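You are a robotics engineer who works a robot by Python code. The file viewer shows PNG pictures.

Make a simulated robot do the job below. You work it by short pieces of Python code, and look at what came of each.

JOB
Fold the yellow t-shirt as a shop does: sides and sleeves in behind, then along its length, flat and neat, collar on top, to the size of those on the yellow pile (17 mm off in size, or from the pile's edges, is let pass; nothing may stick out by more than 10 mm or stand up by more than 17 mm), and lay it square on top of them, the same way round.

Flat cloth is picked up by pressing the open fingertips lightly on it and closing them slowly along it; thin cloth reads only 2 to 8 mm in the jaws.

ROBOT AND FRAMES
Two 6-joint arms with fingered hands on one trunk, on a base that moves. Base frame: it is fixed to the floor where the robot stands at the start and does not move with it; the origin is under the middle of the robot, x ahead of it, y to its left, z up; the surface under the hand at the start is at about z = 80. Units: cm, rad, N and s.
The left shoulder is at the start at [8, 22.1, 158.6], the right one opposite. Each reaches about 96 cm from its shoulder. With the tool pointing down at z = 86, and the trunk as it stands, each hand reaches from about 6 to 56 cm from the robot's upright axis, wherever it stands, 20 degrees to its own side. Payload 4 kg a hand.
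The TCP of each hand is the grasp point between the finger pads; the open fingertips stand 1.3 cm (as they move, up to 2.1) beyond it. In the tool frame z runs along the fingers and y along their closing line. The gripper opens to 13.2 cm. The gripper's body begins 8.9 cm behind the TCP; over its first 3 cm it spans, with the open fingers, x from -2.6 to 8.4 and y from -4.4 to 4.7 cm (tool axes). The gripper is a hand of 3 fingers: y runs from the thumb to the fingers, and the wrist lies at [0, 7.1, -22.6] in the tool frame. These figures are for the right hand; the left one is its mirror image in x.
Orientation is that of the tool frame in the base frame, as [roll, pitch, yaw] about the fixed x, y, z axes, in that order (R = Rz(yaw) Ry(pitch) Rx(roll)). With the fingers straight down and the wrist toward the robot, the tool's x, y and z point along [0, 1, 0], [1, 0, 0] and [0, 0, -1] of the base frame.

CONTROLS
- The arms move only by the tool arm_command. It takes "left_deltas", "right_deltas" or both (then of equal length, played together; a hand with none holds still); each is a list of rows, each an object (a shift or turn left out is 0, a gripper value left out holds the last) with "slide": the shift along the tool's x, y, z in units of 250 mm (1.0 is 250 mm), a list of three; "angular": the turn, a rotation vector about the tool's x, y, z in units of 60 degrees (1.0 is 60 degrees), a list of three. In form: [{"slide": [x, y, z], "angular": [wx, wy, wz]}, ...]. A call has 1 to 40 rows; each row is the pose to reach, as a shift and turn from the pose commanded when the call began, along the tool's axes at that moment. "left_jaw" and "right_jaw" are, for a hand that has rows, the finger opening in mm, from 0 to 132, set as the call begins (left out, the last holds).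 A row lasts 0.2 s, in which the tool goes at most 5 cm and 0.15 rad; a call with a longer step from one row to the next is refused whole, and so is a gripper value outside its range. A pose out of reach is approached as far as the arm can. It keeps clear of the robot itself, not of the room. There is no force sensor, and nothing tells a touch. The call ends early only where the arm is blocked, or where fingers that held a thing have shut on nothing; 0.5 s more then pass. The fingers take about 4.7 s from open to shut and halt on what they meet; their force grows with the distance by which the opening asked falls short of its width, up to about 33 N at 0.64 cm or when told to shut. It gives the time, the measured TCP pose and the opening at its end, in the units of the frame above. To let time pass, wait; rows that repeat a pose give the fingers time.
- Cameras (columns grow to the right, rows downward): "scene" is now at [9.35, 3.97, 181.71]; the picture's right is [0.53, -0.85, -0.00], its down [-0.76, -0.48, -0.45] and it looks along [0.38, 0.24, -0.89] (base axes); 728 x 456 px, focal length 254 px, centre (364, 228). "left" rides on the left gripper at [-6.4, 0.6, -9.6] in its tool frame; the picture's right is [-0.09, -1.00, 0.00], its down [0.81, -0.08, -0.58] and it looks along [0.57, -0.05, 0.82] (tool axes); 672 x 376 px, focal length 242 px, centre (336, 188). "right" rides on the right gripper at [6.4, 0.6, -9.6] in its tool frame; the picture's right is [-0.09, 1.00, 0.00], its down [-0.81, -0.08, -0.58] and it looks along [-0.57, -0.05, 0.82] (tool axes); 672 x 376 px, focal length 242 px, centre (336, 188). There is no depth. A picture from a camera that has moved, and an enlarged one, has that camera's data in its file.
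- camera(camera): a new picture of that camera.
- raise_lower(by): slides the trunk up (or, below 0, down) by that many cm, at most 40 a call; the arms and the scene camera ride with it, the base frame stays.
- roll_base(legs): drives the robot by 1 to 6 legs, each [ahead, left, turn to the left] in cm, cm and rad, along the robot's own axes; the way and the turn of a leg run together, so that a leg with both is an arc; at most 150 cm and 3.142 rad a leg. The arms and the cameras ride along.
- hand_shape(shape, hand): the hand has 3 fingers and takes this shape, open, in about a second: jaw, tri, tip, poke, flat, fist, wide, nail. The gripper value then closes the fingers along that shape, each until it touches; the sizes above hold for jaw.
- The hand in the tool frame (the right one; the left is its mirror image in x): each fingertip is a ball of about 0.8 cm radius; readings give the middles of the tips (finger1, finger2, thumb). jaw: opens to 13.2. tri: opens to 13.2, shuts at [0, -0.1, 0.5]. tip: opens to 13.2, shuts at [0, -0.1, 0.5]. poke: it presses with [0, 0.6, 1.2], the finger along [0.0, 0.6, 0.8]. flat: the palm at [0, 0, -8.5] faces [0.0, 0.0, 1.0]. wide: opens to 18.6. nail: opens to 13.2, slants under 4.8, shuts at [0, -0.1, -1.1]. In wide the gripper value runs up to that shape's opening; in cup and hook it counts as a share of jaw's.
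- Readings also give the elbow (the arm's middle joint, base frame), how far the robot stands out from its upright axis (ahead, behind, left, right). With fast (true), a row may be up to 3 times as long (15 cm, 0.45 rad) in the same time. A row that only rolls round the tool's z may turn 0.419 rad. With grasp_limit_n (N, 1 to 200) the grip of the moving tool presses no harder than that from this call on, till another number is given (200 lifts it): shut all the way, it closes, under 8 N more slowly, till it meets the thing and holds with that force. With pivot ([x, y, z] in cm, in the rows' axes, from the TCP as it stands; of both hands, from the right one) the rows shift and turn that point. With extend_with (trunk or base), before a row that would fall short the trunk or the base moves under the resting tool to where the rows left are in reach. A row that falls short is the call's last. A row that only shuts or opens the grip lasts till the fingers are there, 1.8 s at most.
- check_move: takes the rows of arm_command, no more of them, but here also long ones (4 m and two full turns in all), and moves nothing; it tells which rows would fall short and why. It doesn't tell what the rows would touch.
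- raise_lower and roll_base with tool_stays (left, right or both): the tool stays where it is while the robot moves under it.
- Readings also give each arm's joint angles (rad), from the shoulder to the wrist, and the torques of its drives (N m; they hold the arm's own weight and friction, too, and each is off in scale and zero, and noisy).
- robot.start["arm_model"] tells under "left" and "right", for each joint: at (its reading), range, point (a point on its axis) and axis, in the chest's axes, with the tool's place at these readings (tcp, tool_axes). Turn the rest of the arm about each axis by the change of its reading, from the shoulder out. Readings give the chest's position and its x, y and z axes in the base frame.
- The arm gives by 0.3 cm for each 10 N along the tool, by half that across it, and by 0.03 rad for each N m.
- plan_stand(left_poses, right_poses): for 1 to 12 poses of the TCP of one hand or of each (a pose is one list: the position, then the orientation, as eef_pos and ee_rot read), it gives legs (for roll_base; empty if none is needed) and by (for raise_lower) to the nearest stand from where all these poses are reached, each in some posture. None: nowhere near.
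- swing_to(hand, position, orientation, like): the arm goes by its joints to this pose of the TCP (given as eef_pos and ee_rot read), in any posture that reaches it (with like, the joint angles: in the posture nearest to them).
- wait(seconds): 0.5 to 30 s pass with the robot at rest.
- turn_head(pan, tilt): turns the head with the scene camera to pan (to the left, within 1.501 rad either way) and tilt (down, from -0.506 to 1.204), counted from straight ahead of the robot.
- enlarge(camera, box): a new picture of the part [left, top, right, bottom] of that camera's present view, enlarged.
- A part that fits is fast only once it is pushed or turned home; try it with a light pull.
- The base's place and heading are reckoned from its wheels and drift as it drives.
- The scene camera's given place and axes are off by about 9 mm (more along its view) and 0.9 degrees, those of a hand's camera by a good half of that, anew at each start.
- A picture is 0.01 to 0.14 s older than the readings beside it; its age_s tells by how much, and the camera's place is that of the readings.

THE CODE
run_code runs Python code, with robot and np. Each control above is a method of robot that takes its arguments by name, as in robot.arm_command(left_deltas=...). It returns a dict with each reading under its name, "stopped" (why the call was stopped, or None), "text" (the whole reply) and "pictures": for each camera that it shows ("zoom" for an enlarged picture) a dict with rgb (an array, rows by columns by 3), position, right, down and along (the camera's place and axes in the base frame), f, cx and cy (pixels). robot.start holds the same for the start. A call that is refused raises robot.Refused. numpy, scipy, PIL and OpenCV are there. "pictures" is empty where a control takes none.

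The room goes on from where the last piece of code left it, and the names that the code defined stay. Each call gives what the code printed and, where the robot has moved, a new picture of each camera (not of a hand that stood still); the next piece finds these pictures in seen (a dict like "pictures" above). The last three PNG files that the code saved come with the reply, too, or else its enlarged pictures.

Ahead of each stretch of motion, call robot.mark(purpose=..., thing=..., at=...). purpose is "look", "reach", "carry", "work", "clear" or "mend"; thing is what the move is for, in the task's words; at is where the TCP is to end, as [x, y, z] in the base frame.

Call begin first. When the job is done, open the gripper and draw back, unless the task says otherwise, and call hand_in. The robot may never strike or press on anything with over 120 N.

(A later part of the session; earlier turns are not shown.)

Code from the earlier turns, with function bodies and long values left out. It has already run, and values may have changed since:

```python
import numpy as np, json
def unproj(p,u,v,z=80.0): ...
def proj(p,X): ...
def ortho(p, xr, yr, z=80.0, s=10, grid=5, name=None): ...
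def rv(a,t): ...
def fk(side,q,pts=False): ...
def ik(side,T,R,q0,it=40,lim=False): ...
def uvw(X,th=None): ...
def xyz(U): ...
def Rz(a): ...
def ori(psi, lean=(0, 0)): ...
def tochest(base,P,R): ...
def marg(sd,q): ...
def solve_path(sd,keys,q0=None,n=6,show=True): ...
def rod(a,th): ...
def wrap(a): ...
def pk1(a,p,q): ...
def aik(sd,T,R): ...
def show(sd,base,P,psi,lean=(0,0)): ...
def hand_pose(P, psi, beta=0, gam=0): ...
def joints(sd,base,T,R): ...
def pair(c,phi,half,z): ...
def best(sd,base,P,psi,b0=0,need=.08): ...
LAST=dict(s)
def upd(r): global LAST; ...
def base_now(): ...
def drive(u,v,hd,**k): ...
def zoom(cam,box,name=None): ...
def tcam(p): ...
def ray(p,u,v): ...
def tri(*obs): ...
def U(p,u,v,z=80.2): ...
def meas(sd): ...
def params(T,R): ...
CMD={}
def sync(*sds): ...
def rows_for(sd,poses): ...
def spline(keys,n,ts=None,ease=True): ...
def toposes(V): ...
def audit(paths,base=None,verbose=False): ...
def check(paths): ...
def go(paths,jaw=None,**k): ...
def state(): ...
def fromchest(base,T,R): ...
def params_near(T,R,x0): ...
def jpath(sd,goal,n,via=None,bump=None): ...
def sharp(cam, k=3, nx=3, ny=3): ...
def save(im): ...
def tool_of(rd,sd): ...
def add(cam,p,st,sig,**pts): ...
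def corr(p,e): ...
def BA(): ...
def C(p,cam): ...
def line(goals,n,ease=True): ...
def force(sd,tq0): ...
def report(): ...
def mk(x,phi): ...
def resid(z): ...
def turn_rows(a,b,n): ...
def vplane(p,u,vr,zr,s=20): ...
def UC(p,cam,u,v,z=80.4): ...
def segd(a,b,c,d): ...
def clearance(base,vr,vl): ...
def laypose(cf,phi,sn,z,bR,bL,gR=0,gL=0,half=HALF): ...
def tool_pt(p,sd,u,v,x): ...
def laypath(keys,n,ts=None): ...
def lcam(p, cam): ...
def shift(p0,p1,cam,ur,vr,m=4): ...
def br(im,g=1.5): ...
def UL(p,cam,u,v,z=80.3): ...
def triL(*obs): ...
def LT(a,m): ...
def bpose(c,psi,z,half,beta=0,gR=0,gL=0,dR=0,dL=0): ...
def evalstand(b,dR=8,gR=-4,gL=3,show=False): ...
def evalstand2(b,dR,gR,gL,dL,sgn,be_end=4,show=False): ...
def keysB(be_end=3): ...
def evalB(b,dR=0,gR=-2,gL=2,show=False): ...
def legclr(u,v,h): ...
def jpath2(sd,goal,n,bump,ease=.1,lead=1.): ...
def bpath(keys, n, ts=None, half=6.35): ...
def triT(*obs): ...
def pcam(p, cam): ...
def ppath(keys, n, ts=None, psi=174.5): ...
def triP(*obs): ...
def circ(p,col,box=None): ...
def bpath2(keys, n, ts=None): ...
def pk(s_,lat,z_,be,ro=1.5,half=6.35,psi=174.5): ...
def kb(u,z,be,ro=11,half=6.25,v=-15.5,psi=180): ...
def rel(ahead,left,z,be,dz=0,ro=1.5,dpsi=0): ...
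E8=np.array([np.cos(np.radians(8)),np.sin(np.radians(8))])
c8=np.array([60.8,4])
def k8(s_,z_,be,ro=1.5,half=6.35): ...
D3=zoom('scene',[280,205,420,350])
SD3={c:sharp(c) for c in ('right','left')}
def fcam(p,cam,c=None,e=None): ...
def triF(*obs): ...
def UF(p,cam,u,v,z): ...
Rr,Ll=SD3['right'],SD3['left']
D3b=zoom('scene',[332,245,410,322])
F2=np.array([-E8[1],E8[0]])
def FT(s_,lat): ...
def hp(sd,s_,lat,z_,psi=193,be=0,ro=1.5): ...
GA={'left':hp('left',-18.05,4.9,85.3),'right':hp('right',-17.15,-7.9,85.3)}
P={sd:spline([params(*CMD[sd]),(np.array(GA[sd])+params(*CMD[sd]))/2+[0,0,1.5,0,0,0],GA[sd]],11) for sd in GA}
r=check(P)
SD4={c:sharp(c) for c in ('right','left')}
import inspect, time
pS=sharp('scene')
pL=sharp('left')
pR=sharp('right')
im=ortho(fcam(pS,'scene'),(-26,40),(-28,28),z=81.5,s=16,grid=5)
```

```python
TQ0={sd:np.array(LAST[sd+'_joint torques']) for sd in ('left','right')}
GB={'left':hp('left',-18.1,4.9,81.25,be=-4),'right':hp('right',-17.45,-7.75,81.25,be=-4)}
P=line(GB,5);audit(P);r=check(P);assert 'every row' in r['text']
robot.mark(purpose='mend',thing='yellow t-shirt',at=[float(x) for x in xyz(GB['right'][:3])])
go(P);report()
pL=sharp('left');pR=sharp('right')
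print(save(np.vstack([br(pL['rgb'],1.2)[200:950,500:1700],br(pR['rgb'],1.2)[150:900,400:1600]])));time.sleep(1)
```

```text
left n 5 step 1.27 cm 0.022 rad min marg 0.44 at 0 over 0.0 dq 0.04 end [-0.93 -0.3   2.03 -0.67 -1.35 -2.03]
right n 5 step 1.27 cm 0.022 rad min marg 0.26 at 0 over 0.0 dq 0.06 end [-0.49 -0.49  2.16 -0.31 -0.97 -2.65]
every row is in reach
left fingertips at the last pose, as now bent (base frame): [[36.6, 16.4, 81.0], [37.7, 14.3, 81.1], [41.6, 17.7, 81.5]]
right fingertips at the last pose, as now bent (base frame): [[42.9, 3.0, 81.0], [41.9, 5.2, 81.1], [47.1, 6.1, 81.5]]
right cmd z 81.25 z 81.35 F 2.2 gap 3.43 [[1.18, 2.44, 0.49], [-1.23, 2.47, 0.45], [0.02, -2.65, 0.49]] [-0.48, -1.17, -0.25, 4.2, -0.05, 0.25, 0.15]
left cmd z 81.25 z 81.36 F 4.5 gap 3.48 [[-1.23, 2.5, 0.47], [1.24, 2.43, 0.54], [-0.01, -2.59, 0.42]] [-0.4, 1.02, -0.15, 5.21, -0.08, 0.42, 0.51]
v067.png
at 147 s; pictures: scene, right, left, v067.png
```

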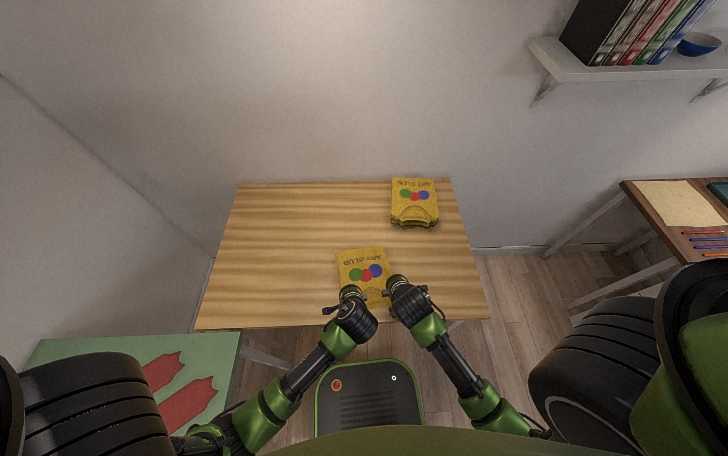

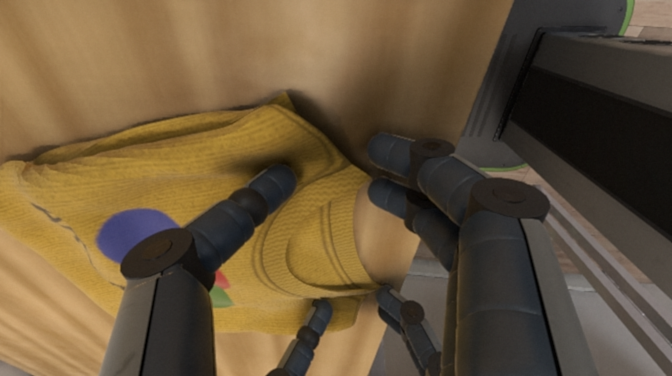

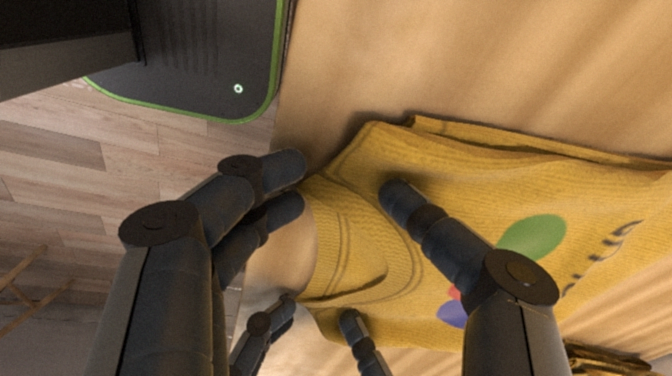

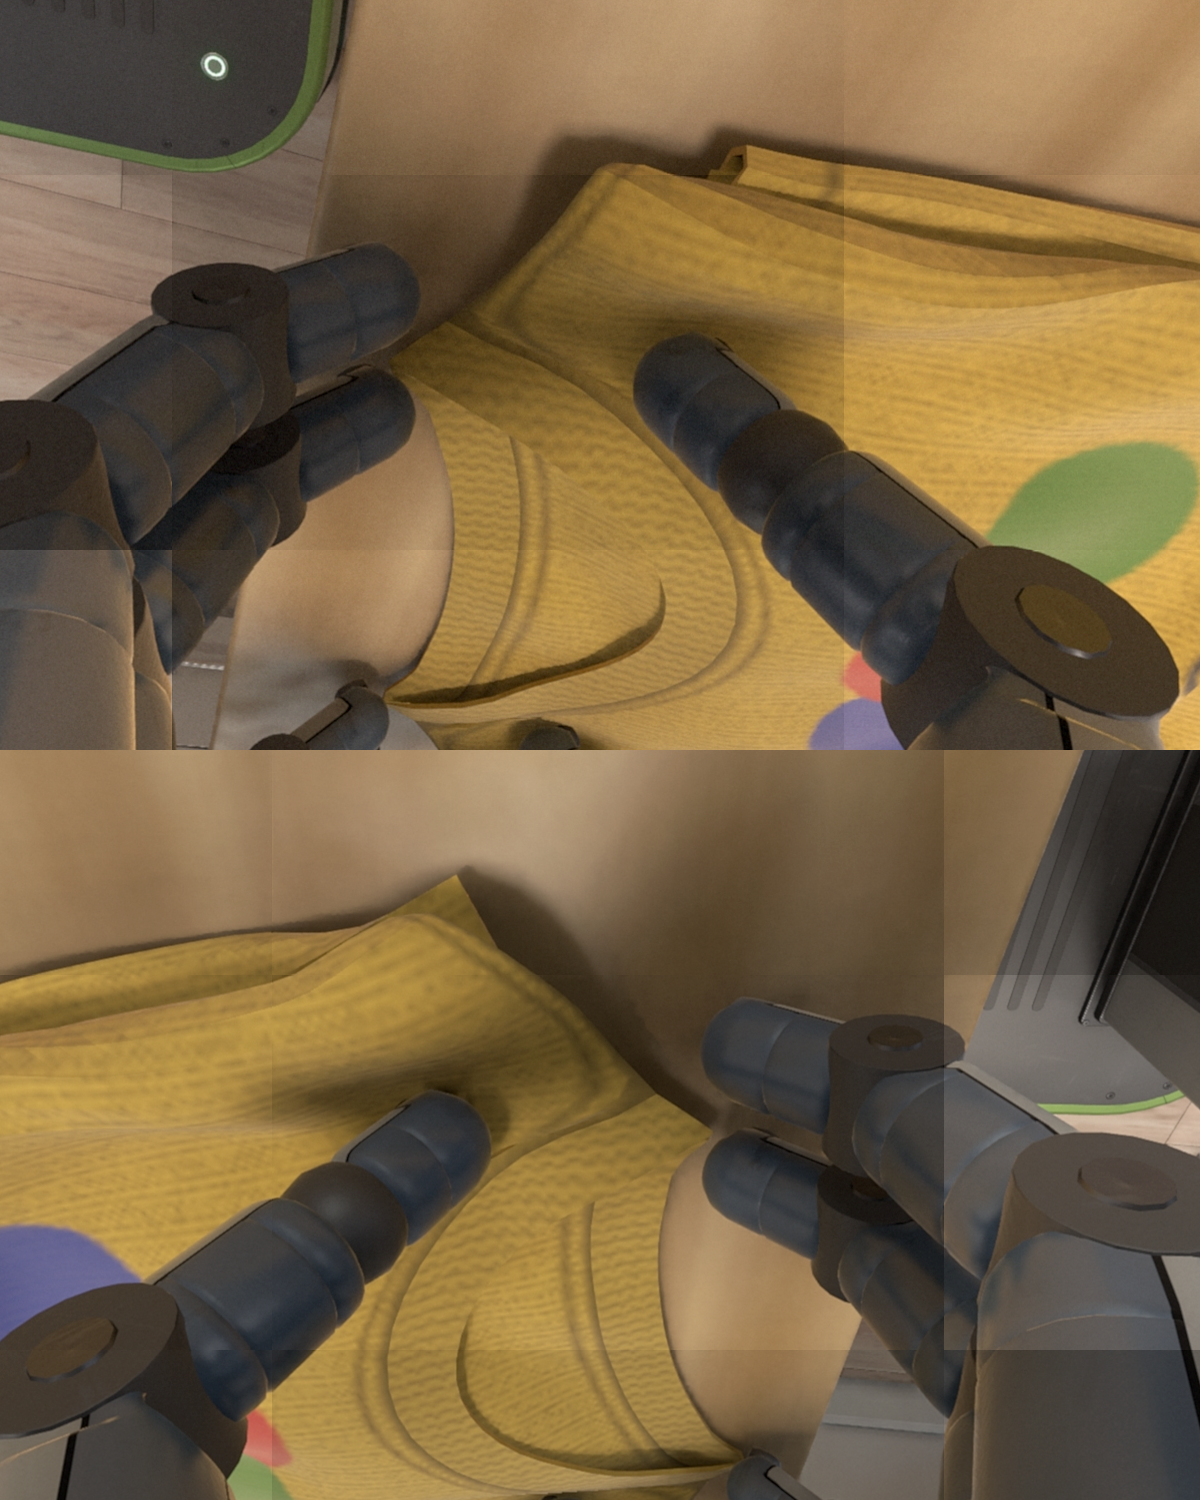

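```python
H={sd:np.tile(np.array(GB[sd],float),(8,1)) for sd in GB}
go(H,jaw=0,grasp_limit_n=7);report()
pL=sharp('left');pR=sharp('right')
print(save(np.vstack([br(pL['rgb'],1.2)[200:950,500:1700],br(pR['rgb'],1.2)[150:900,400:1600]])));time.sleep(1)
```

```text
right cmd z 81.25 z 81.41 F 3.4 gap 0.0 [[1.26, 0.43, 0.69], [-1.2, 0.34, 0.53], [-0.06, -0.81, 0.53]] [-0.12, -1.42, -0.19, 3.73, -0.05, 0.1, 0.04]
left cmd z 81.25 z 81.29 F 2.4 gap 0.0 [[-1.16, 0.2, 0.37], [1.16, -0.08, 0.49], [0.0, -0.92, 0.24]] [0.61, 1.34, -0.28, 5.69, -0.51, 0.14, 0.4]
v068.png
at 151 s; pictures: scene, right, left, v068.png
```

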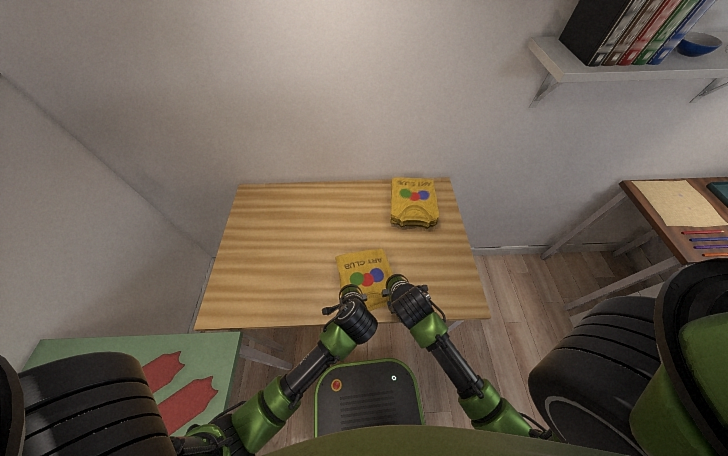

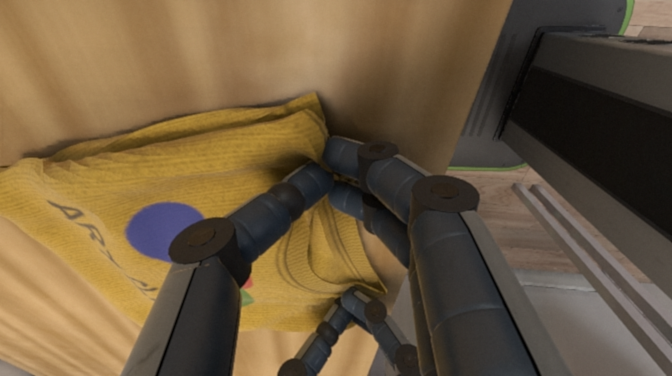

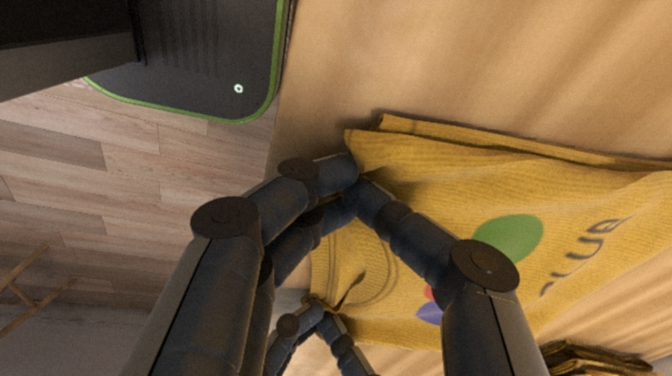

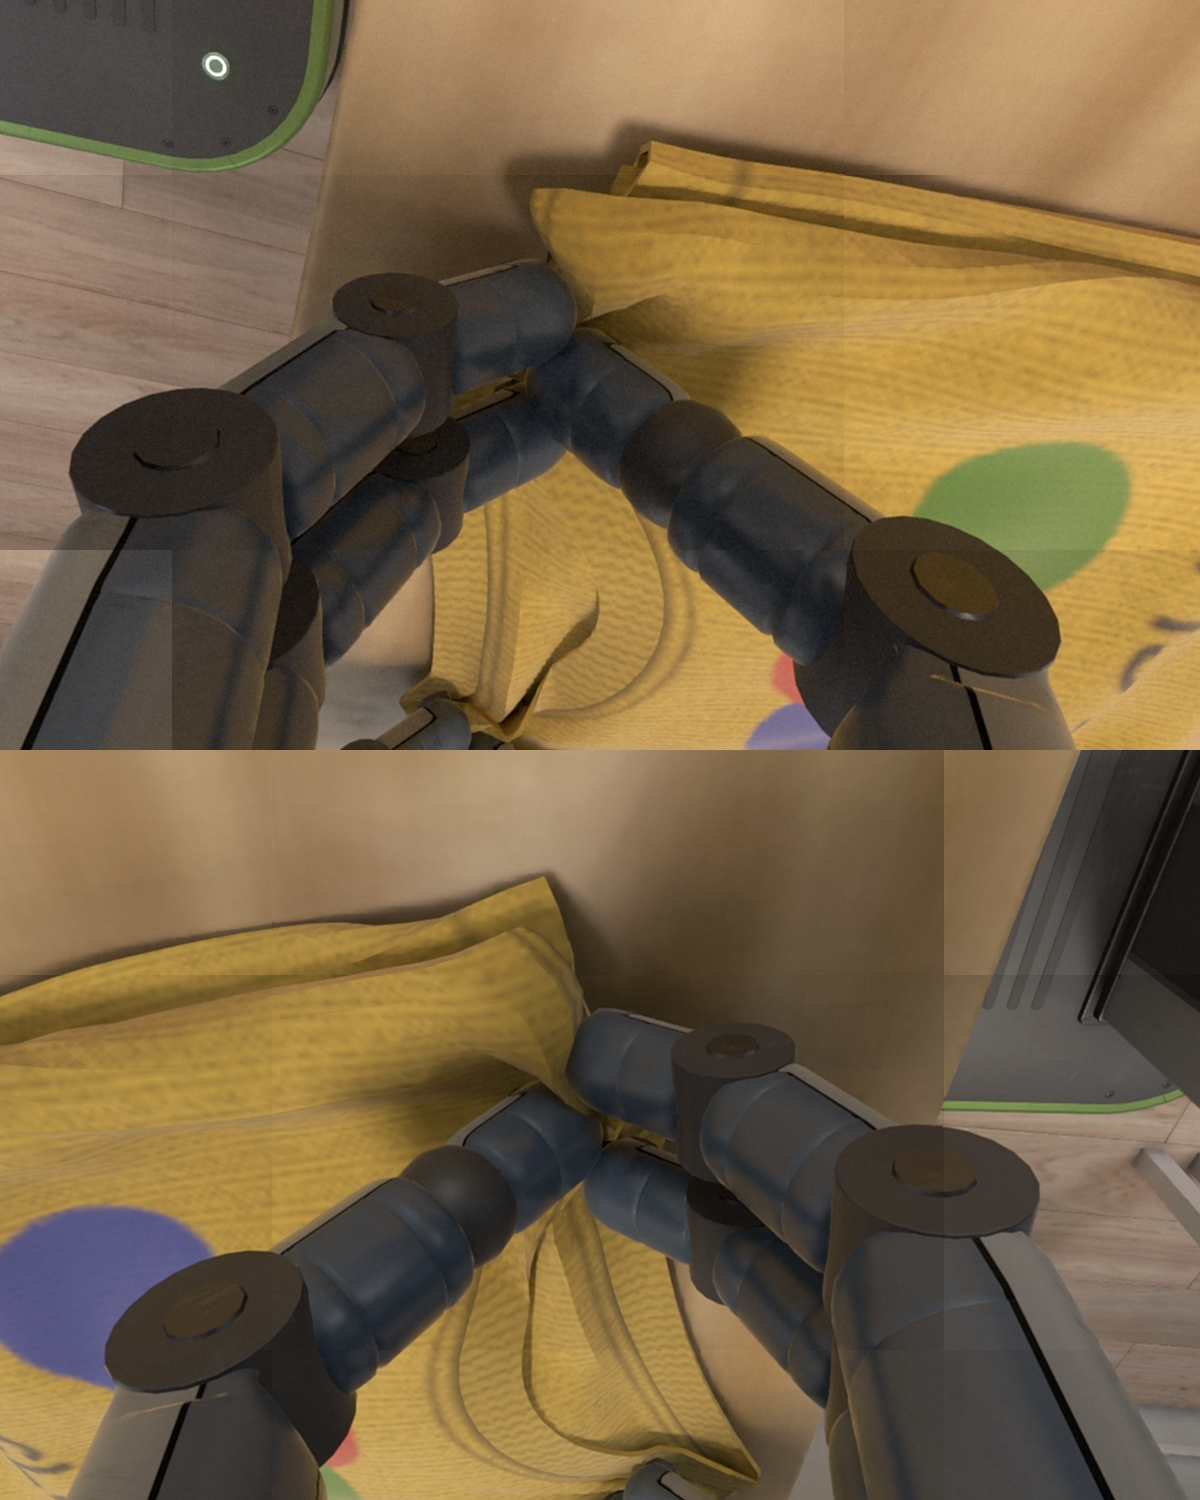

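```python
GC={'left':hp('left',-17.7,4.9,84.3,be=-4),'right':hp('right',-17.05,-7.75,84.3,be=-4)}
P=line(GC,5)
robot.mark(purpose='mend',thing='yellow t-shirt',at=[float(x) for x in xyz(GC['right'][:3])])
go(P,grasp_limit_n=20);report()
pL=sharp('left');pR=sharp('right')
print(save(np.vstack([br(pL['rgb'],1.2)[200:1100,400:1700],br(pR['rgb'],1.2)[150:1050,300:1600]])));time.sleep(1)
```

```text
right cmd z 84.30 z 84.29 F -0.9 gap 0.0 [[1.26, 0.43, 0.69], [-1.22, -0.01, 0.34], [-0.03, -0.46, 0.29]] [-0.84, 1.34, -0.13, 5.45, -0.19, 0.31, 0.12]
left cmd z 84.30 z 84.24 F -0.8 gap 0.0 [[-1.2, -0.14, 0.28], [1.25, -0.37, 0.4], [-0.02, -0.62, 0.16]] [0.29, 2.46, -0.16, 6.74, -0.73, 0.54, 0.43]
v069.png
at 153 s; pictures: scene, right, left, v069.png
```

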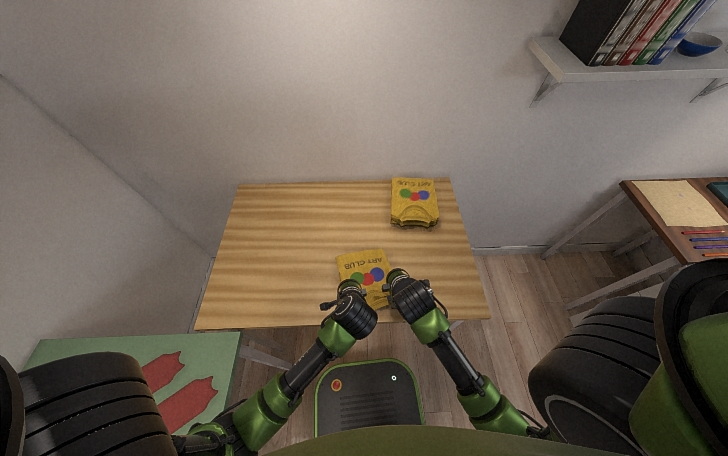

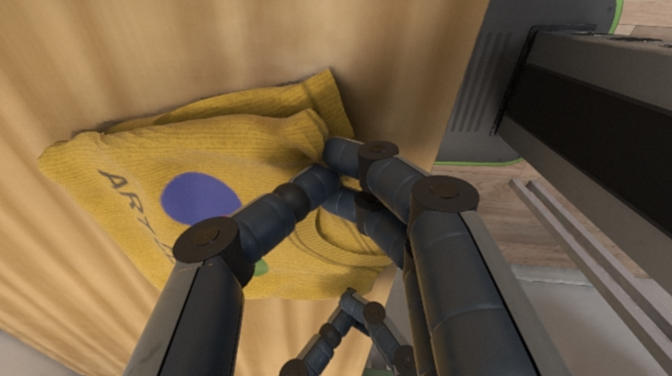

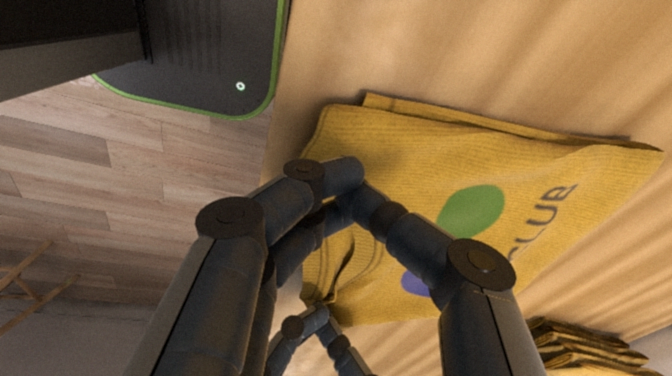

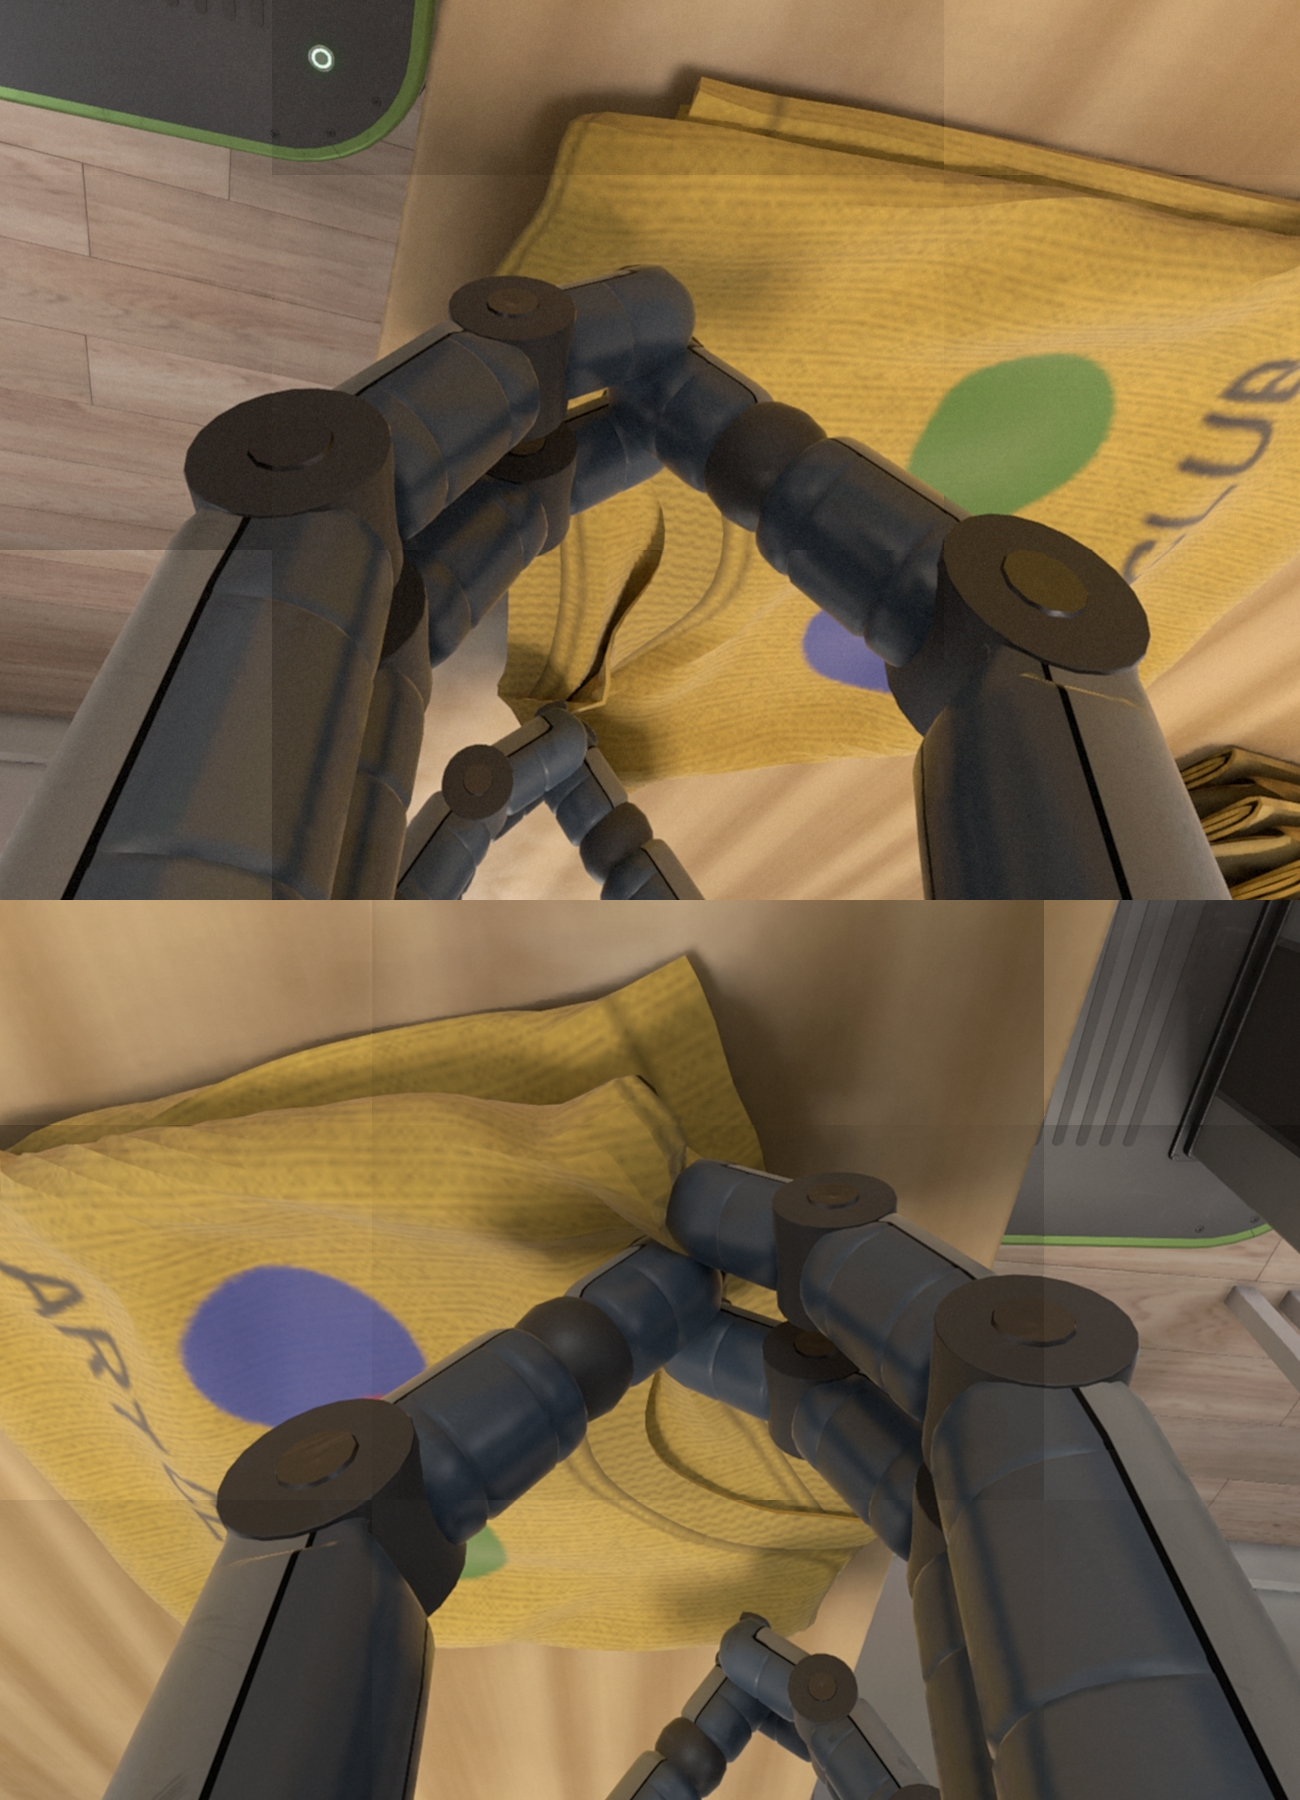

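```python
print(save(br(pL['rgb'],1.2)),save(br(pR['rgb'],1.2)))
a=ortho(fcam(pL,'left'),(-26,-8),(-6,14),z=81.2,s=40,grid=2);b=ortho(fcam(pR,'right'),(-26,-8),(-6,14),z=81.2,s=40,grid=2)
print(save(br(np.hstack([a,b]),1.2)));time.sleep(1)
```

```text
v070.png v071.png
v072.png
at 153 s; pictures: v072.png
```

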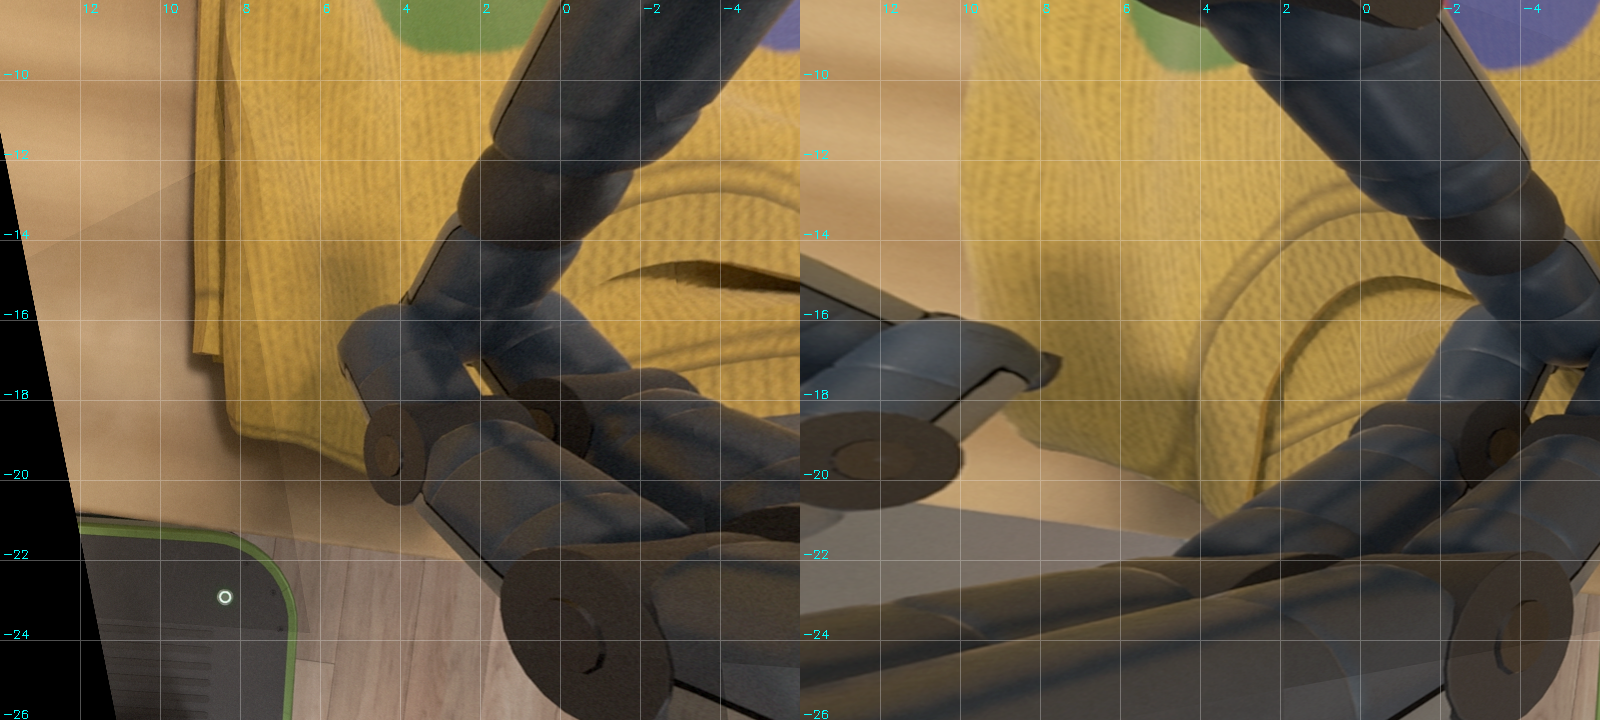

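```python
b0=params(*CMD['left']);print(b0)
k1=hp('left',-19.3,6.3,83.6,psi=186,be=-22);k2=hp('left',-18.85,6.5,82.15,psi=184,be=-30);k3=hp('left',-17.3,6.5,82.1,psi=184,be=-30)
P={'left':spline([b0,k1,k2,k3],12,[0,.45,.72,1])};audit(P);r=check(P);assert 'every row' in r['text']
robot.mark(purpose='mend',thing='yellow t-shirt',at=[float(x) for x in xyz(k3[:3])])
go(P,jaw=26);report()
pL=sharp('left');pR=sharp('right')
print(save(np.vstack([br(pL['rgb'],1.3)[100:900,400:1700],br(pR['rgb'],1.3)[450:1128,400:1700]])));time.sleep(1)
```

```text
[  42.59    6.39   84.3  -167.     -4.      1.5 ]
left n 12 step 0.95 cm 0.086 rad min marg 0.44 at 2 over 0.0 dq 0.11 end [-1.17 -0.48  2.   -1.21 -1.16 -1.65]
every row is in reach
left fingertips at the last pose, as now bent (base frame): [[39.1, 19.4, 82.3], [39.9, 17.2, 82.3], [39.8, 18.4, 82.7]]
right cmd z 84.30 z 84.31 F 0.0 gap 0.0 [[1.26, 0.43, 0.69], [-1.22, -0.01, 0.34], [-0.03, -0.46, 0.29]] [-0.13, 0.31, -0.33, 5.14, -0.11, 0.31, 0.08]
left cmd z 82.10 z 82.06 F -1.9 gap 2.68 [[-1.14, 2.09, 0.61], [1.19, 2.1, 0.56], [-0.06, -2.28, 0.45]] [0.98, -0.28, -0.26, 7.01, -0.98, 0.38, 0.42]
v073.png
at 156 s; pictures: scene, left, v073.png
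```

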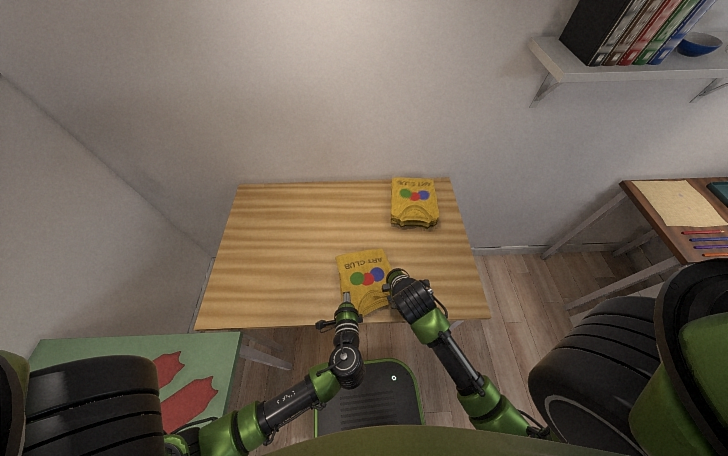

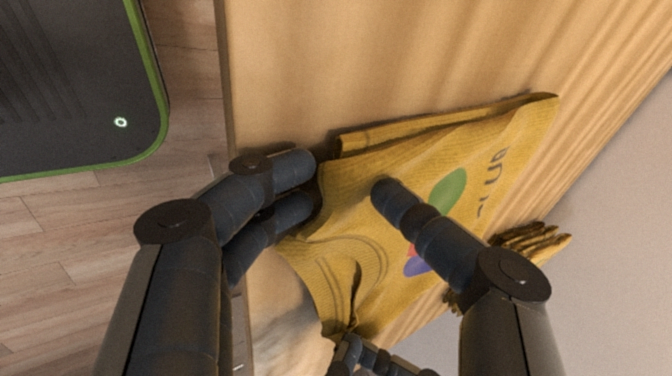

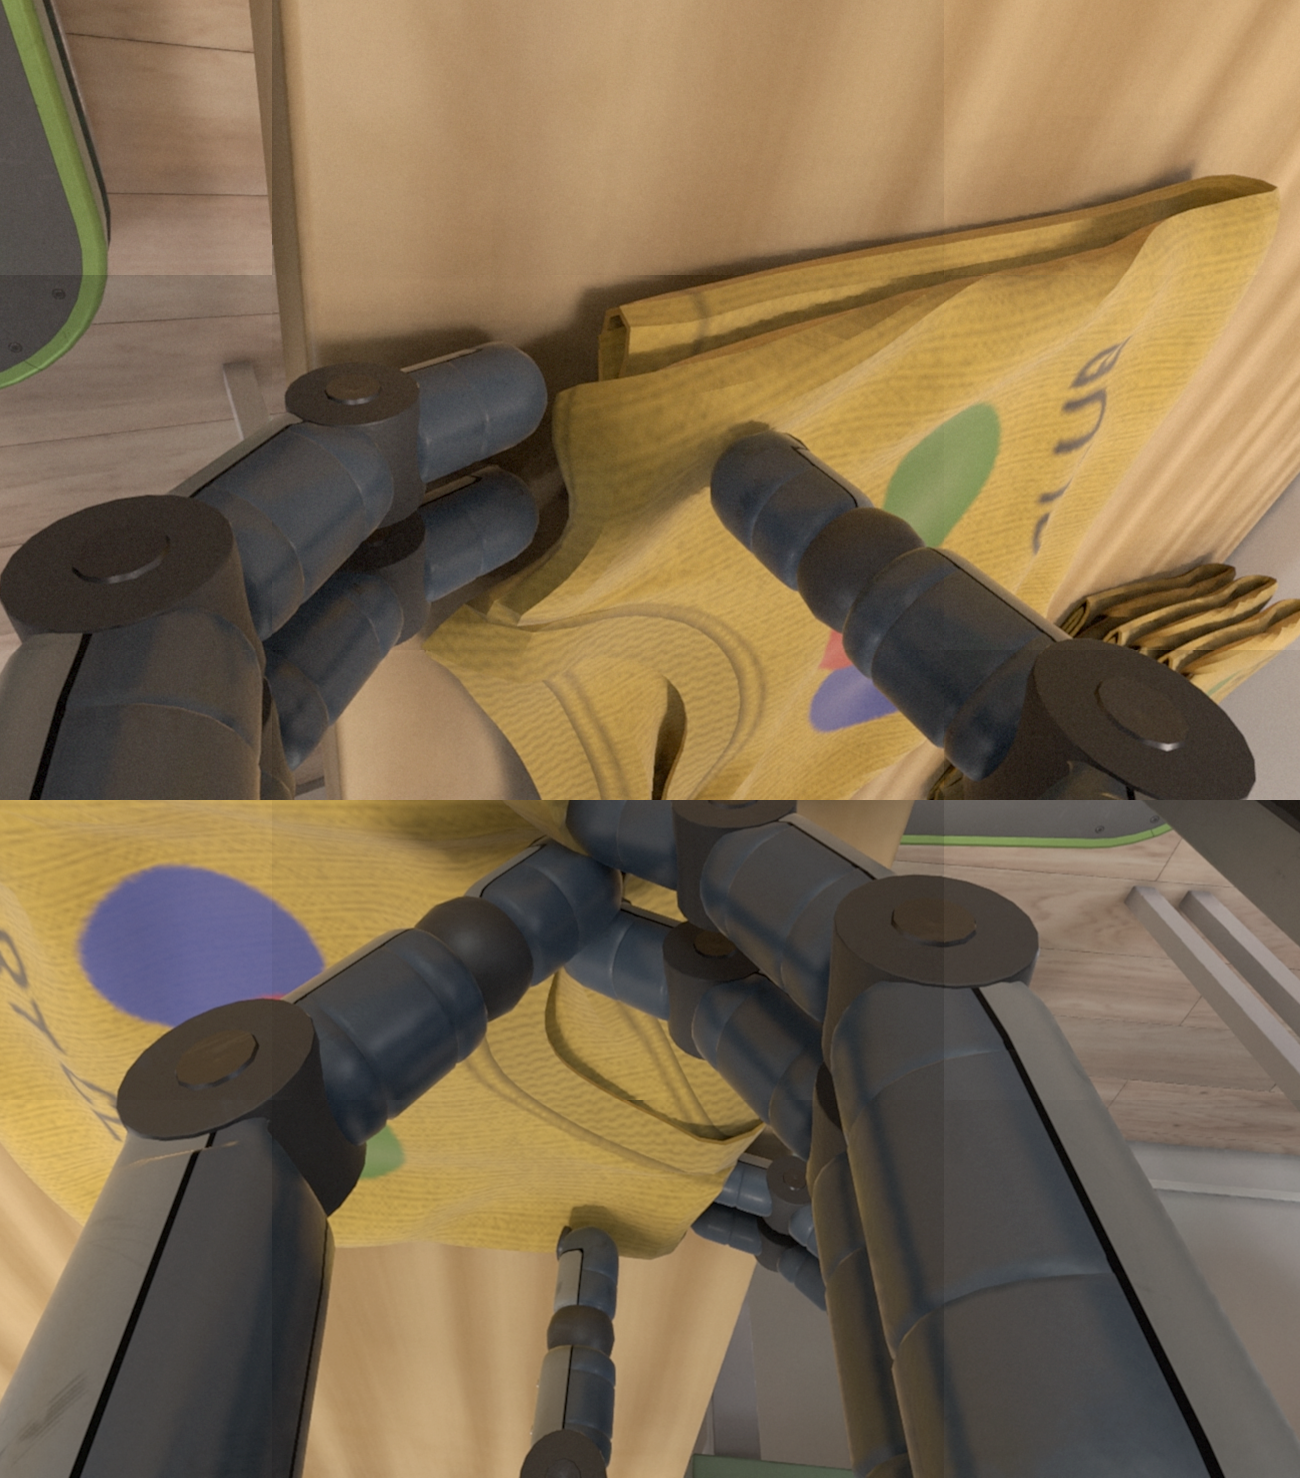

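```python
k4=hp('left',-18.1,6.5,81.45,psi=184,be=-30)
V=spline([k3,k4],6,ease=False);P={'left':np.vstack([V,np.tile(V[-1],(2,1))])}
robot.mark(purpose='mend',thing='yellow t-shirt',at=[float(x) for x in xyz(k4[:3])])
go(P,jaw=0,grasp_limit_n=12);report()
pL=sharp('left');pR=sharp('right')
print(save(np.vstack([br(pL['rgb'],1.3)[100:900,400:1700],br(pR['rgb'],1.3)[450:1128,400:1700]])));time.sleep(1)
```

```text
right cmd z 84.30 z 84.31 F -0.1 gap 0.0 [[1.26, 0.43, 0.69], [-1.22, -0.01, 0.34], [-0.03, -0.37, 0.24]] [-0.21, 0.72, -0.09, 5.08, -0.11, 0.36, 0.04]
left cmd z 81.45 z 81.36 F 0.0 gap 0.0 [[-1.21, 0.43, 0.59], [1.16, 0.42, 0.51], [-0.04, -1.21, 0.41]] [0.75, -1.2, -0.17, 6.3, -0.68, 0.17, 0.39]
v074.png
at 158 s; pictures: scene, left, v074.png
```

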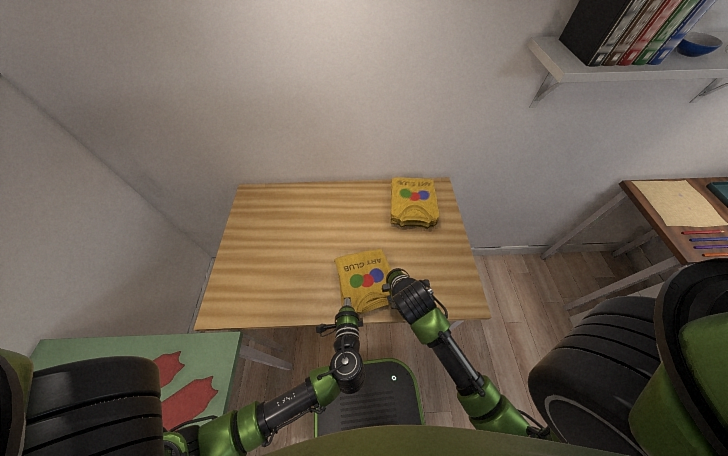

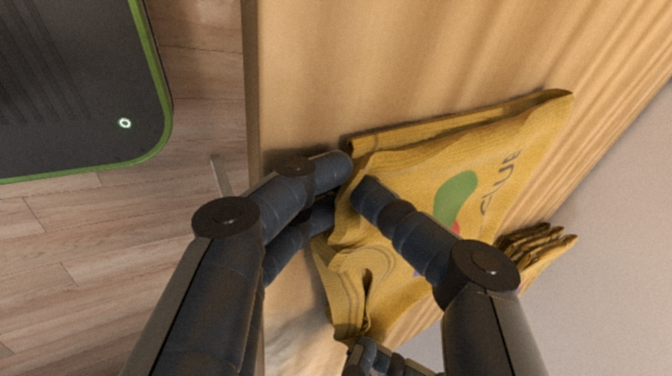

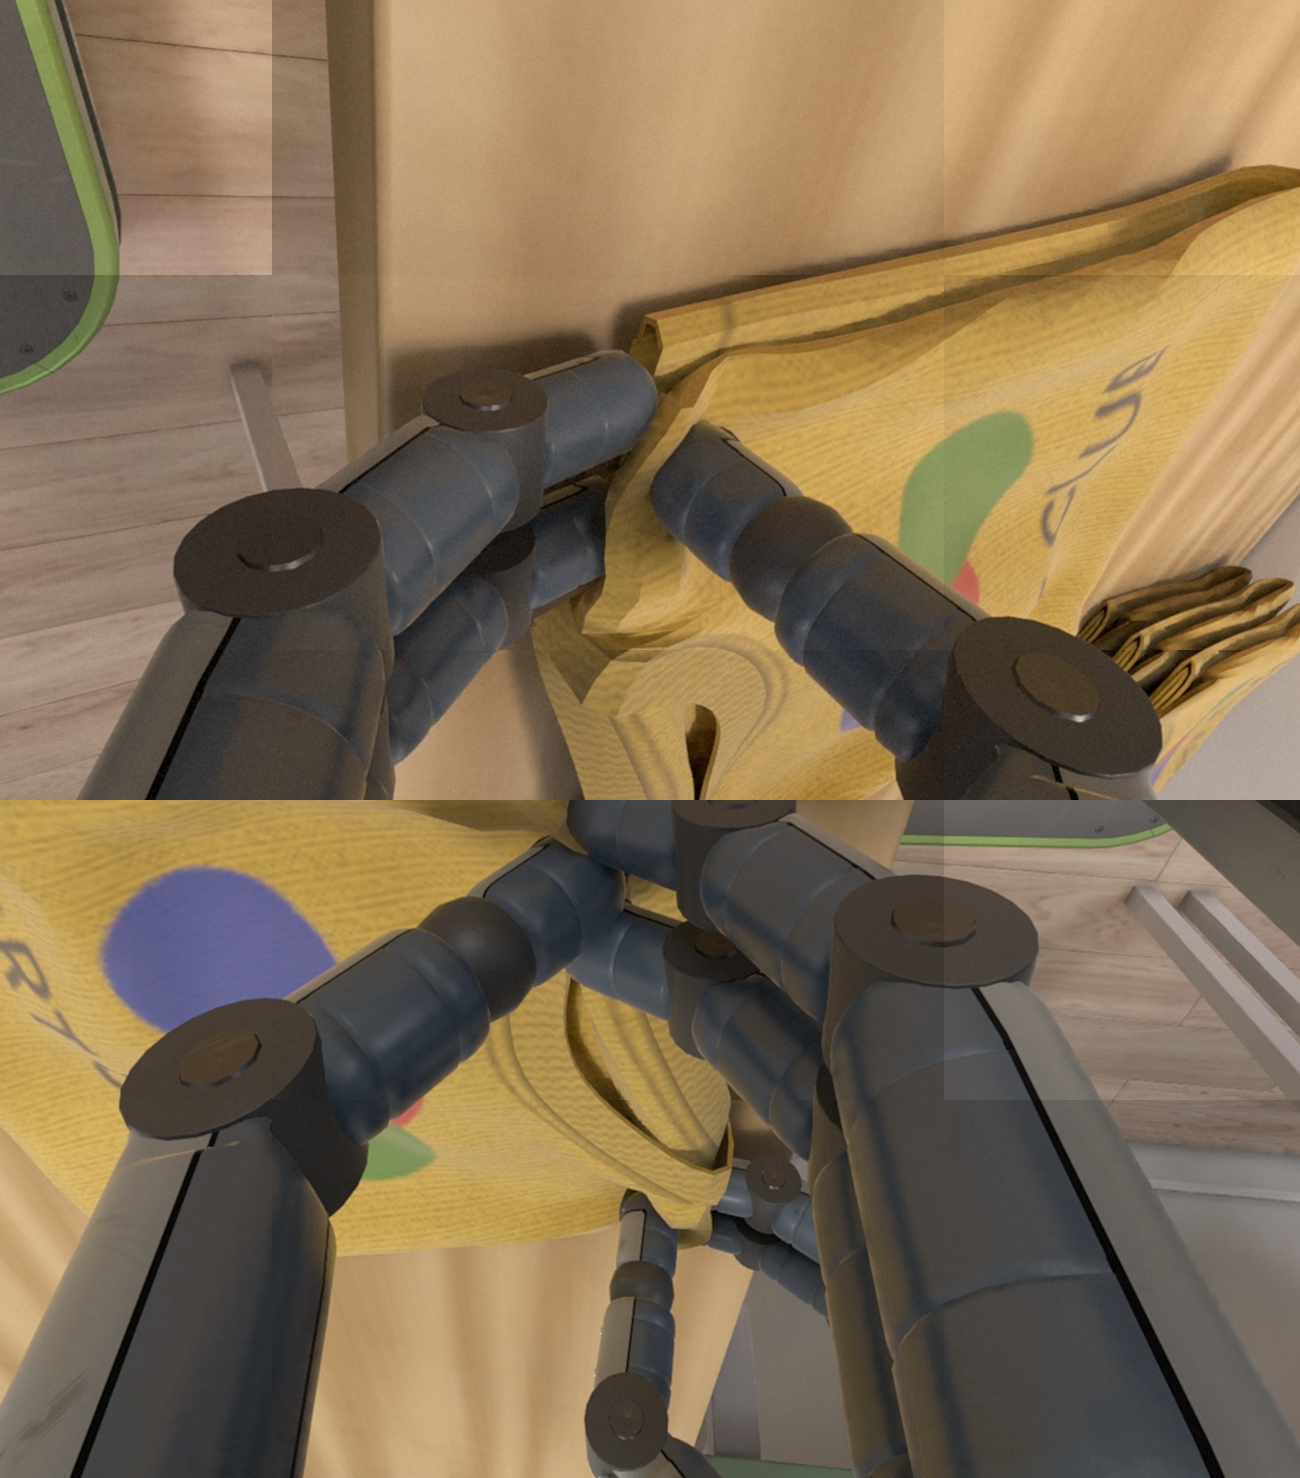

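```python
pS=sharp('scene')
im=ortho(fcam(pS,'scene'),(-24,8),(-16,16),z=81.5,s=25,grid=2);print(save(im))
hS=13.3;ES=np.array([np.cos(np.radians(hS)),np.sin(np.radians(hS))]);FS=np.array([-ES[1],ES[0]]);cS=FT(2.0,0.0)
ST=lambda s_,l_: cS+s_*ES+l_*FS
TS=lambda p: np.array([(np.array(p[:2])-cS)@ES,(np.array(p[:2])-cS)@FS])
for sd in CMD: print(sd,TS(params(*CMD[sd])),params(*CMD[sd]))
def sp(sd,s_,l_,z_,be=0,psi=None,ro=1.5):
    psi=psi if psi is not None else (184 if sd=='left' else 189)
    return [*ST(s_,l_),z_,psi-360,be,ro if sd=='left' else -ro]
b=base_now()
for db in [(0,0),(3,0),(0,-4),(3,-4)]:
  for be in (0,12,24):
    bb=(b[0]+db[0],b[1],b[2],b[3]+db[1]);o=[]
    for sd,l_ in (('left',8.3),('right',-6.0)):
        v=sp(sd,21,l_,82.3,be);q,ov=joints(sd,bb,*hand_pose(v[:3],*v[3:]))[:2];o.append((round(float(np.min(marg(sd,q))),2),round(float(ov),1)))
    print(db,be,o)
time.sleep(1)
```

```text
v075.png
left [-19.41   8.33] [  41.97    7.92   81.45 -176.    -30.      1.5 ]
right [-19.68  -5.96] [  44.99   -6.05   84.3  -171.     -4.     -1.5 ]
(0, 0) 0 [(0.14, 0.0), (0.12, 0.0)]
(0, 0) 12 [(0.11, 0.0), (0.08, 2.7)]
(0, 0) 24 [(0.07, 4.3), (0.04, 7.2)]
(3, 0) 0 [(0.13, 0.0), (0.12, 0.0)]
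(3, 0) 12 [(0.1, 0.0), (0.1, 0.1)]
(3, 0) 24 [(0.07, 1.7), (0.05, 4.7)]
(0, -4) 0 [(0.11, 0.0), (0.09, 0.0)]
(0, -4) 12 [(0.09, 0.0), (0.08, 1.0)]
(0, -4) 24 [(0.06, 2.7), (0.04, 5.7)]
(3, -4) 0 [(0.11, 0.0), (0.1, 0.0)]
(3, -4) 12 [(0.08, 0.0), (0.07, 0.0)]
(3, -4) 24 [(0.07, 0.0), (0.05, 3.0)]
at 158 s; pictures: v075.png
```

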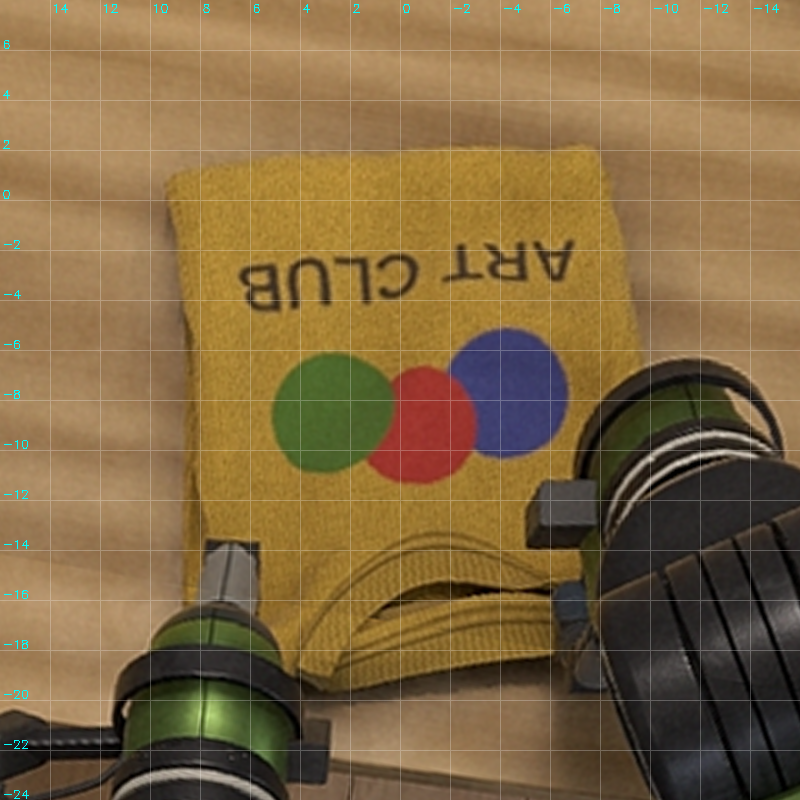

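```python
P={'left':spline([params(*CMD['left']),sp('left',-18.0,8.3,84.6,-22),sp('left',-14.5,8.3,88.5,-12,186),sp('left',-9,8.3,92,-5,188)],12,[0,.3,.65,1]),
   'right':spline([params(*CMD['right']),sp('right',-18.3,-5.96,85.8,-4),sp('right',-14.8,-5.96,88.7,-4),sp('right',-9.3,-5.96,92,-4)],12,[0,.3,.65,1])}
audit(P);r=check(P);assert 'every row' in r['text']
robot.mark(purpose='mend',thing='yellow t-shirt',at=[float(x) for x in xyz(P['right'][-1,:3])])
go(P,grasp_limit_n=20);report()
pL=sharp('left');pR=sharp('right')
print(save(np.vstack([br(pL['rgb'],1.3)[0:900,300:1700],br(pR['rgb'],1.3)[0:900,300:1700]])));time.sleep(1)
```

```text
left n 12 step 2.13 cm 0.070 rad min marg 0.35 at 7 over 0.0 dq 0.15 end [-0.6  -0.11  2.18 -0.44 -1.41 -2.55]
right n 12 step 1.92 cm 0.000 rad min marg 0.13 at 11 over 0.0 dq 0.05 end [-0.37 -0.13  2.21 -0.18 -1.33 -2.87]
every row is in reach
left fingertips at the last pose, as now bent (base frame): [[47.2, 23.7, 91.8], [48.1, 21.5, 92.0], [49.1, 23.2, 92.2]]
right fingertips at the last pose, as now bent (base frame): [[54.4, 8.7, 91.8], [53.8, 11.1, 92.2], [54.6, 10.1, 92.2]]
right cmd z 92.00 z 91.95 F -2.6 gap 0.0 [[1.26, 0.43, 0.69], [-1.22, -0.01, 0.34], [-0.03, -0.37, 0.24]] [-0.01, 8.7, -0.29, 4.74, -0.15, 0.4, 0.05]
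left cmd z 92.00 z 91.90 F -0.6 gap 0.0 [[-1.19, 0.48, 0.58], [1.19, 0.29, 0.51], [0.0, -1.0, 0.4]] [1.14, 6.13, -0.2, 6.28, -0.41, 0.74, 0.41]
v076.png
at 161 s; pictures: scene, right, left, v076.png
```

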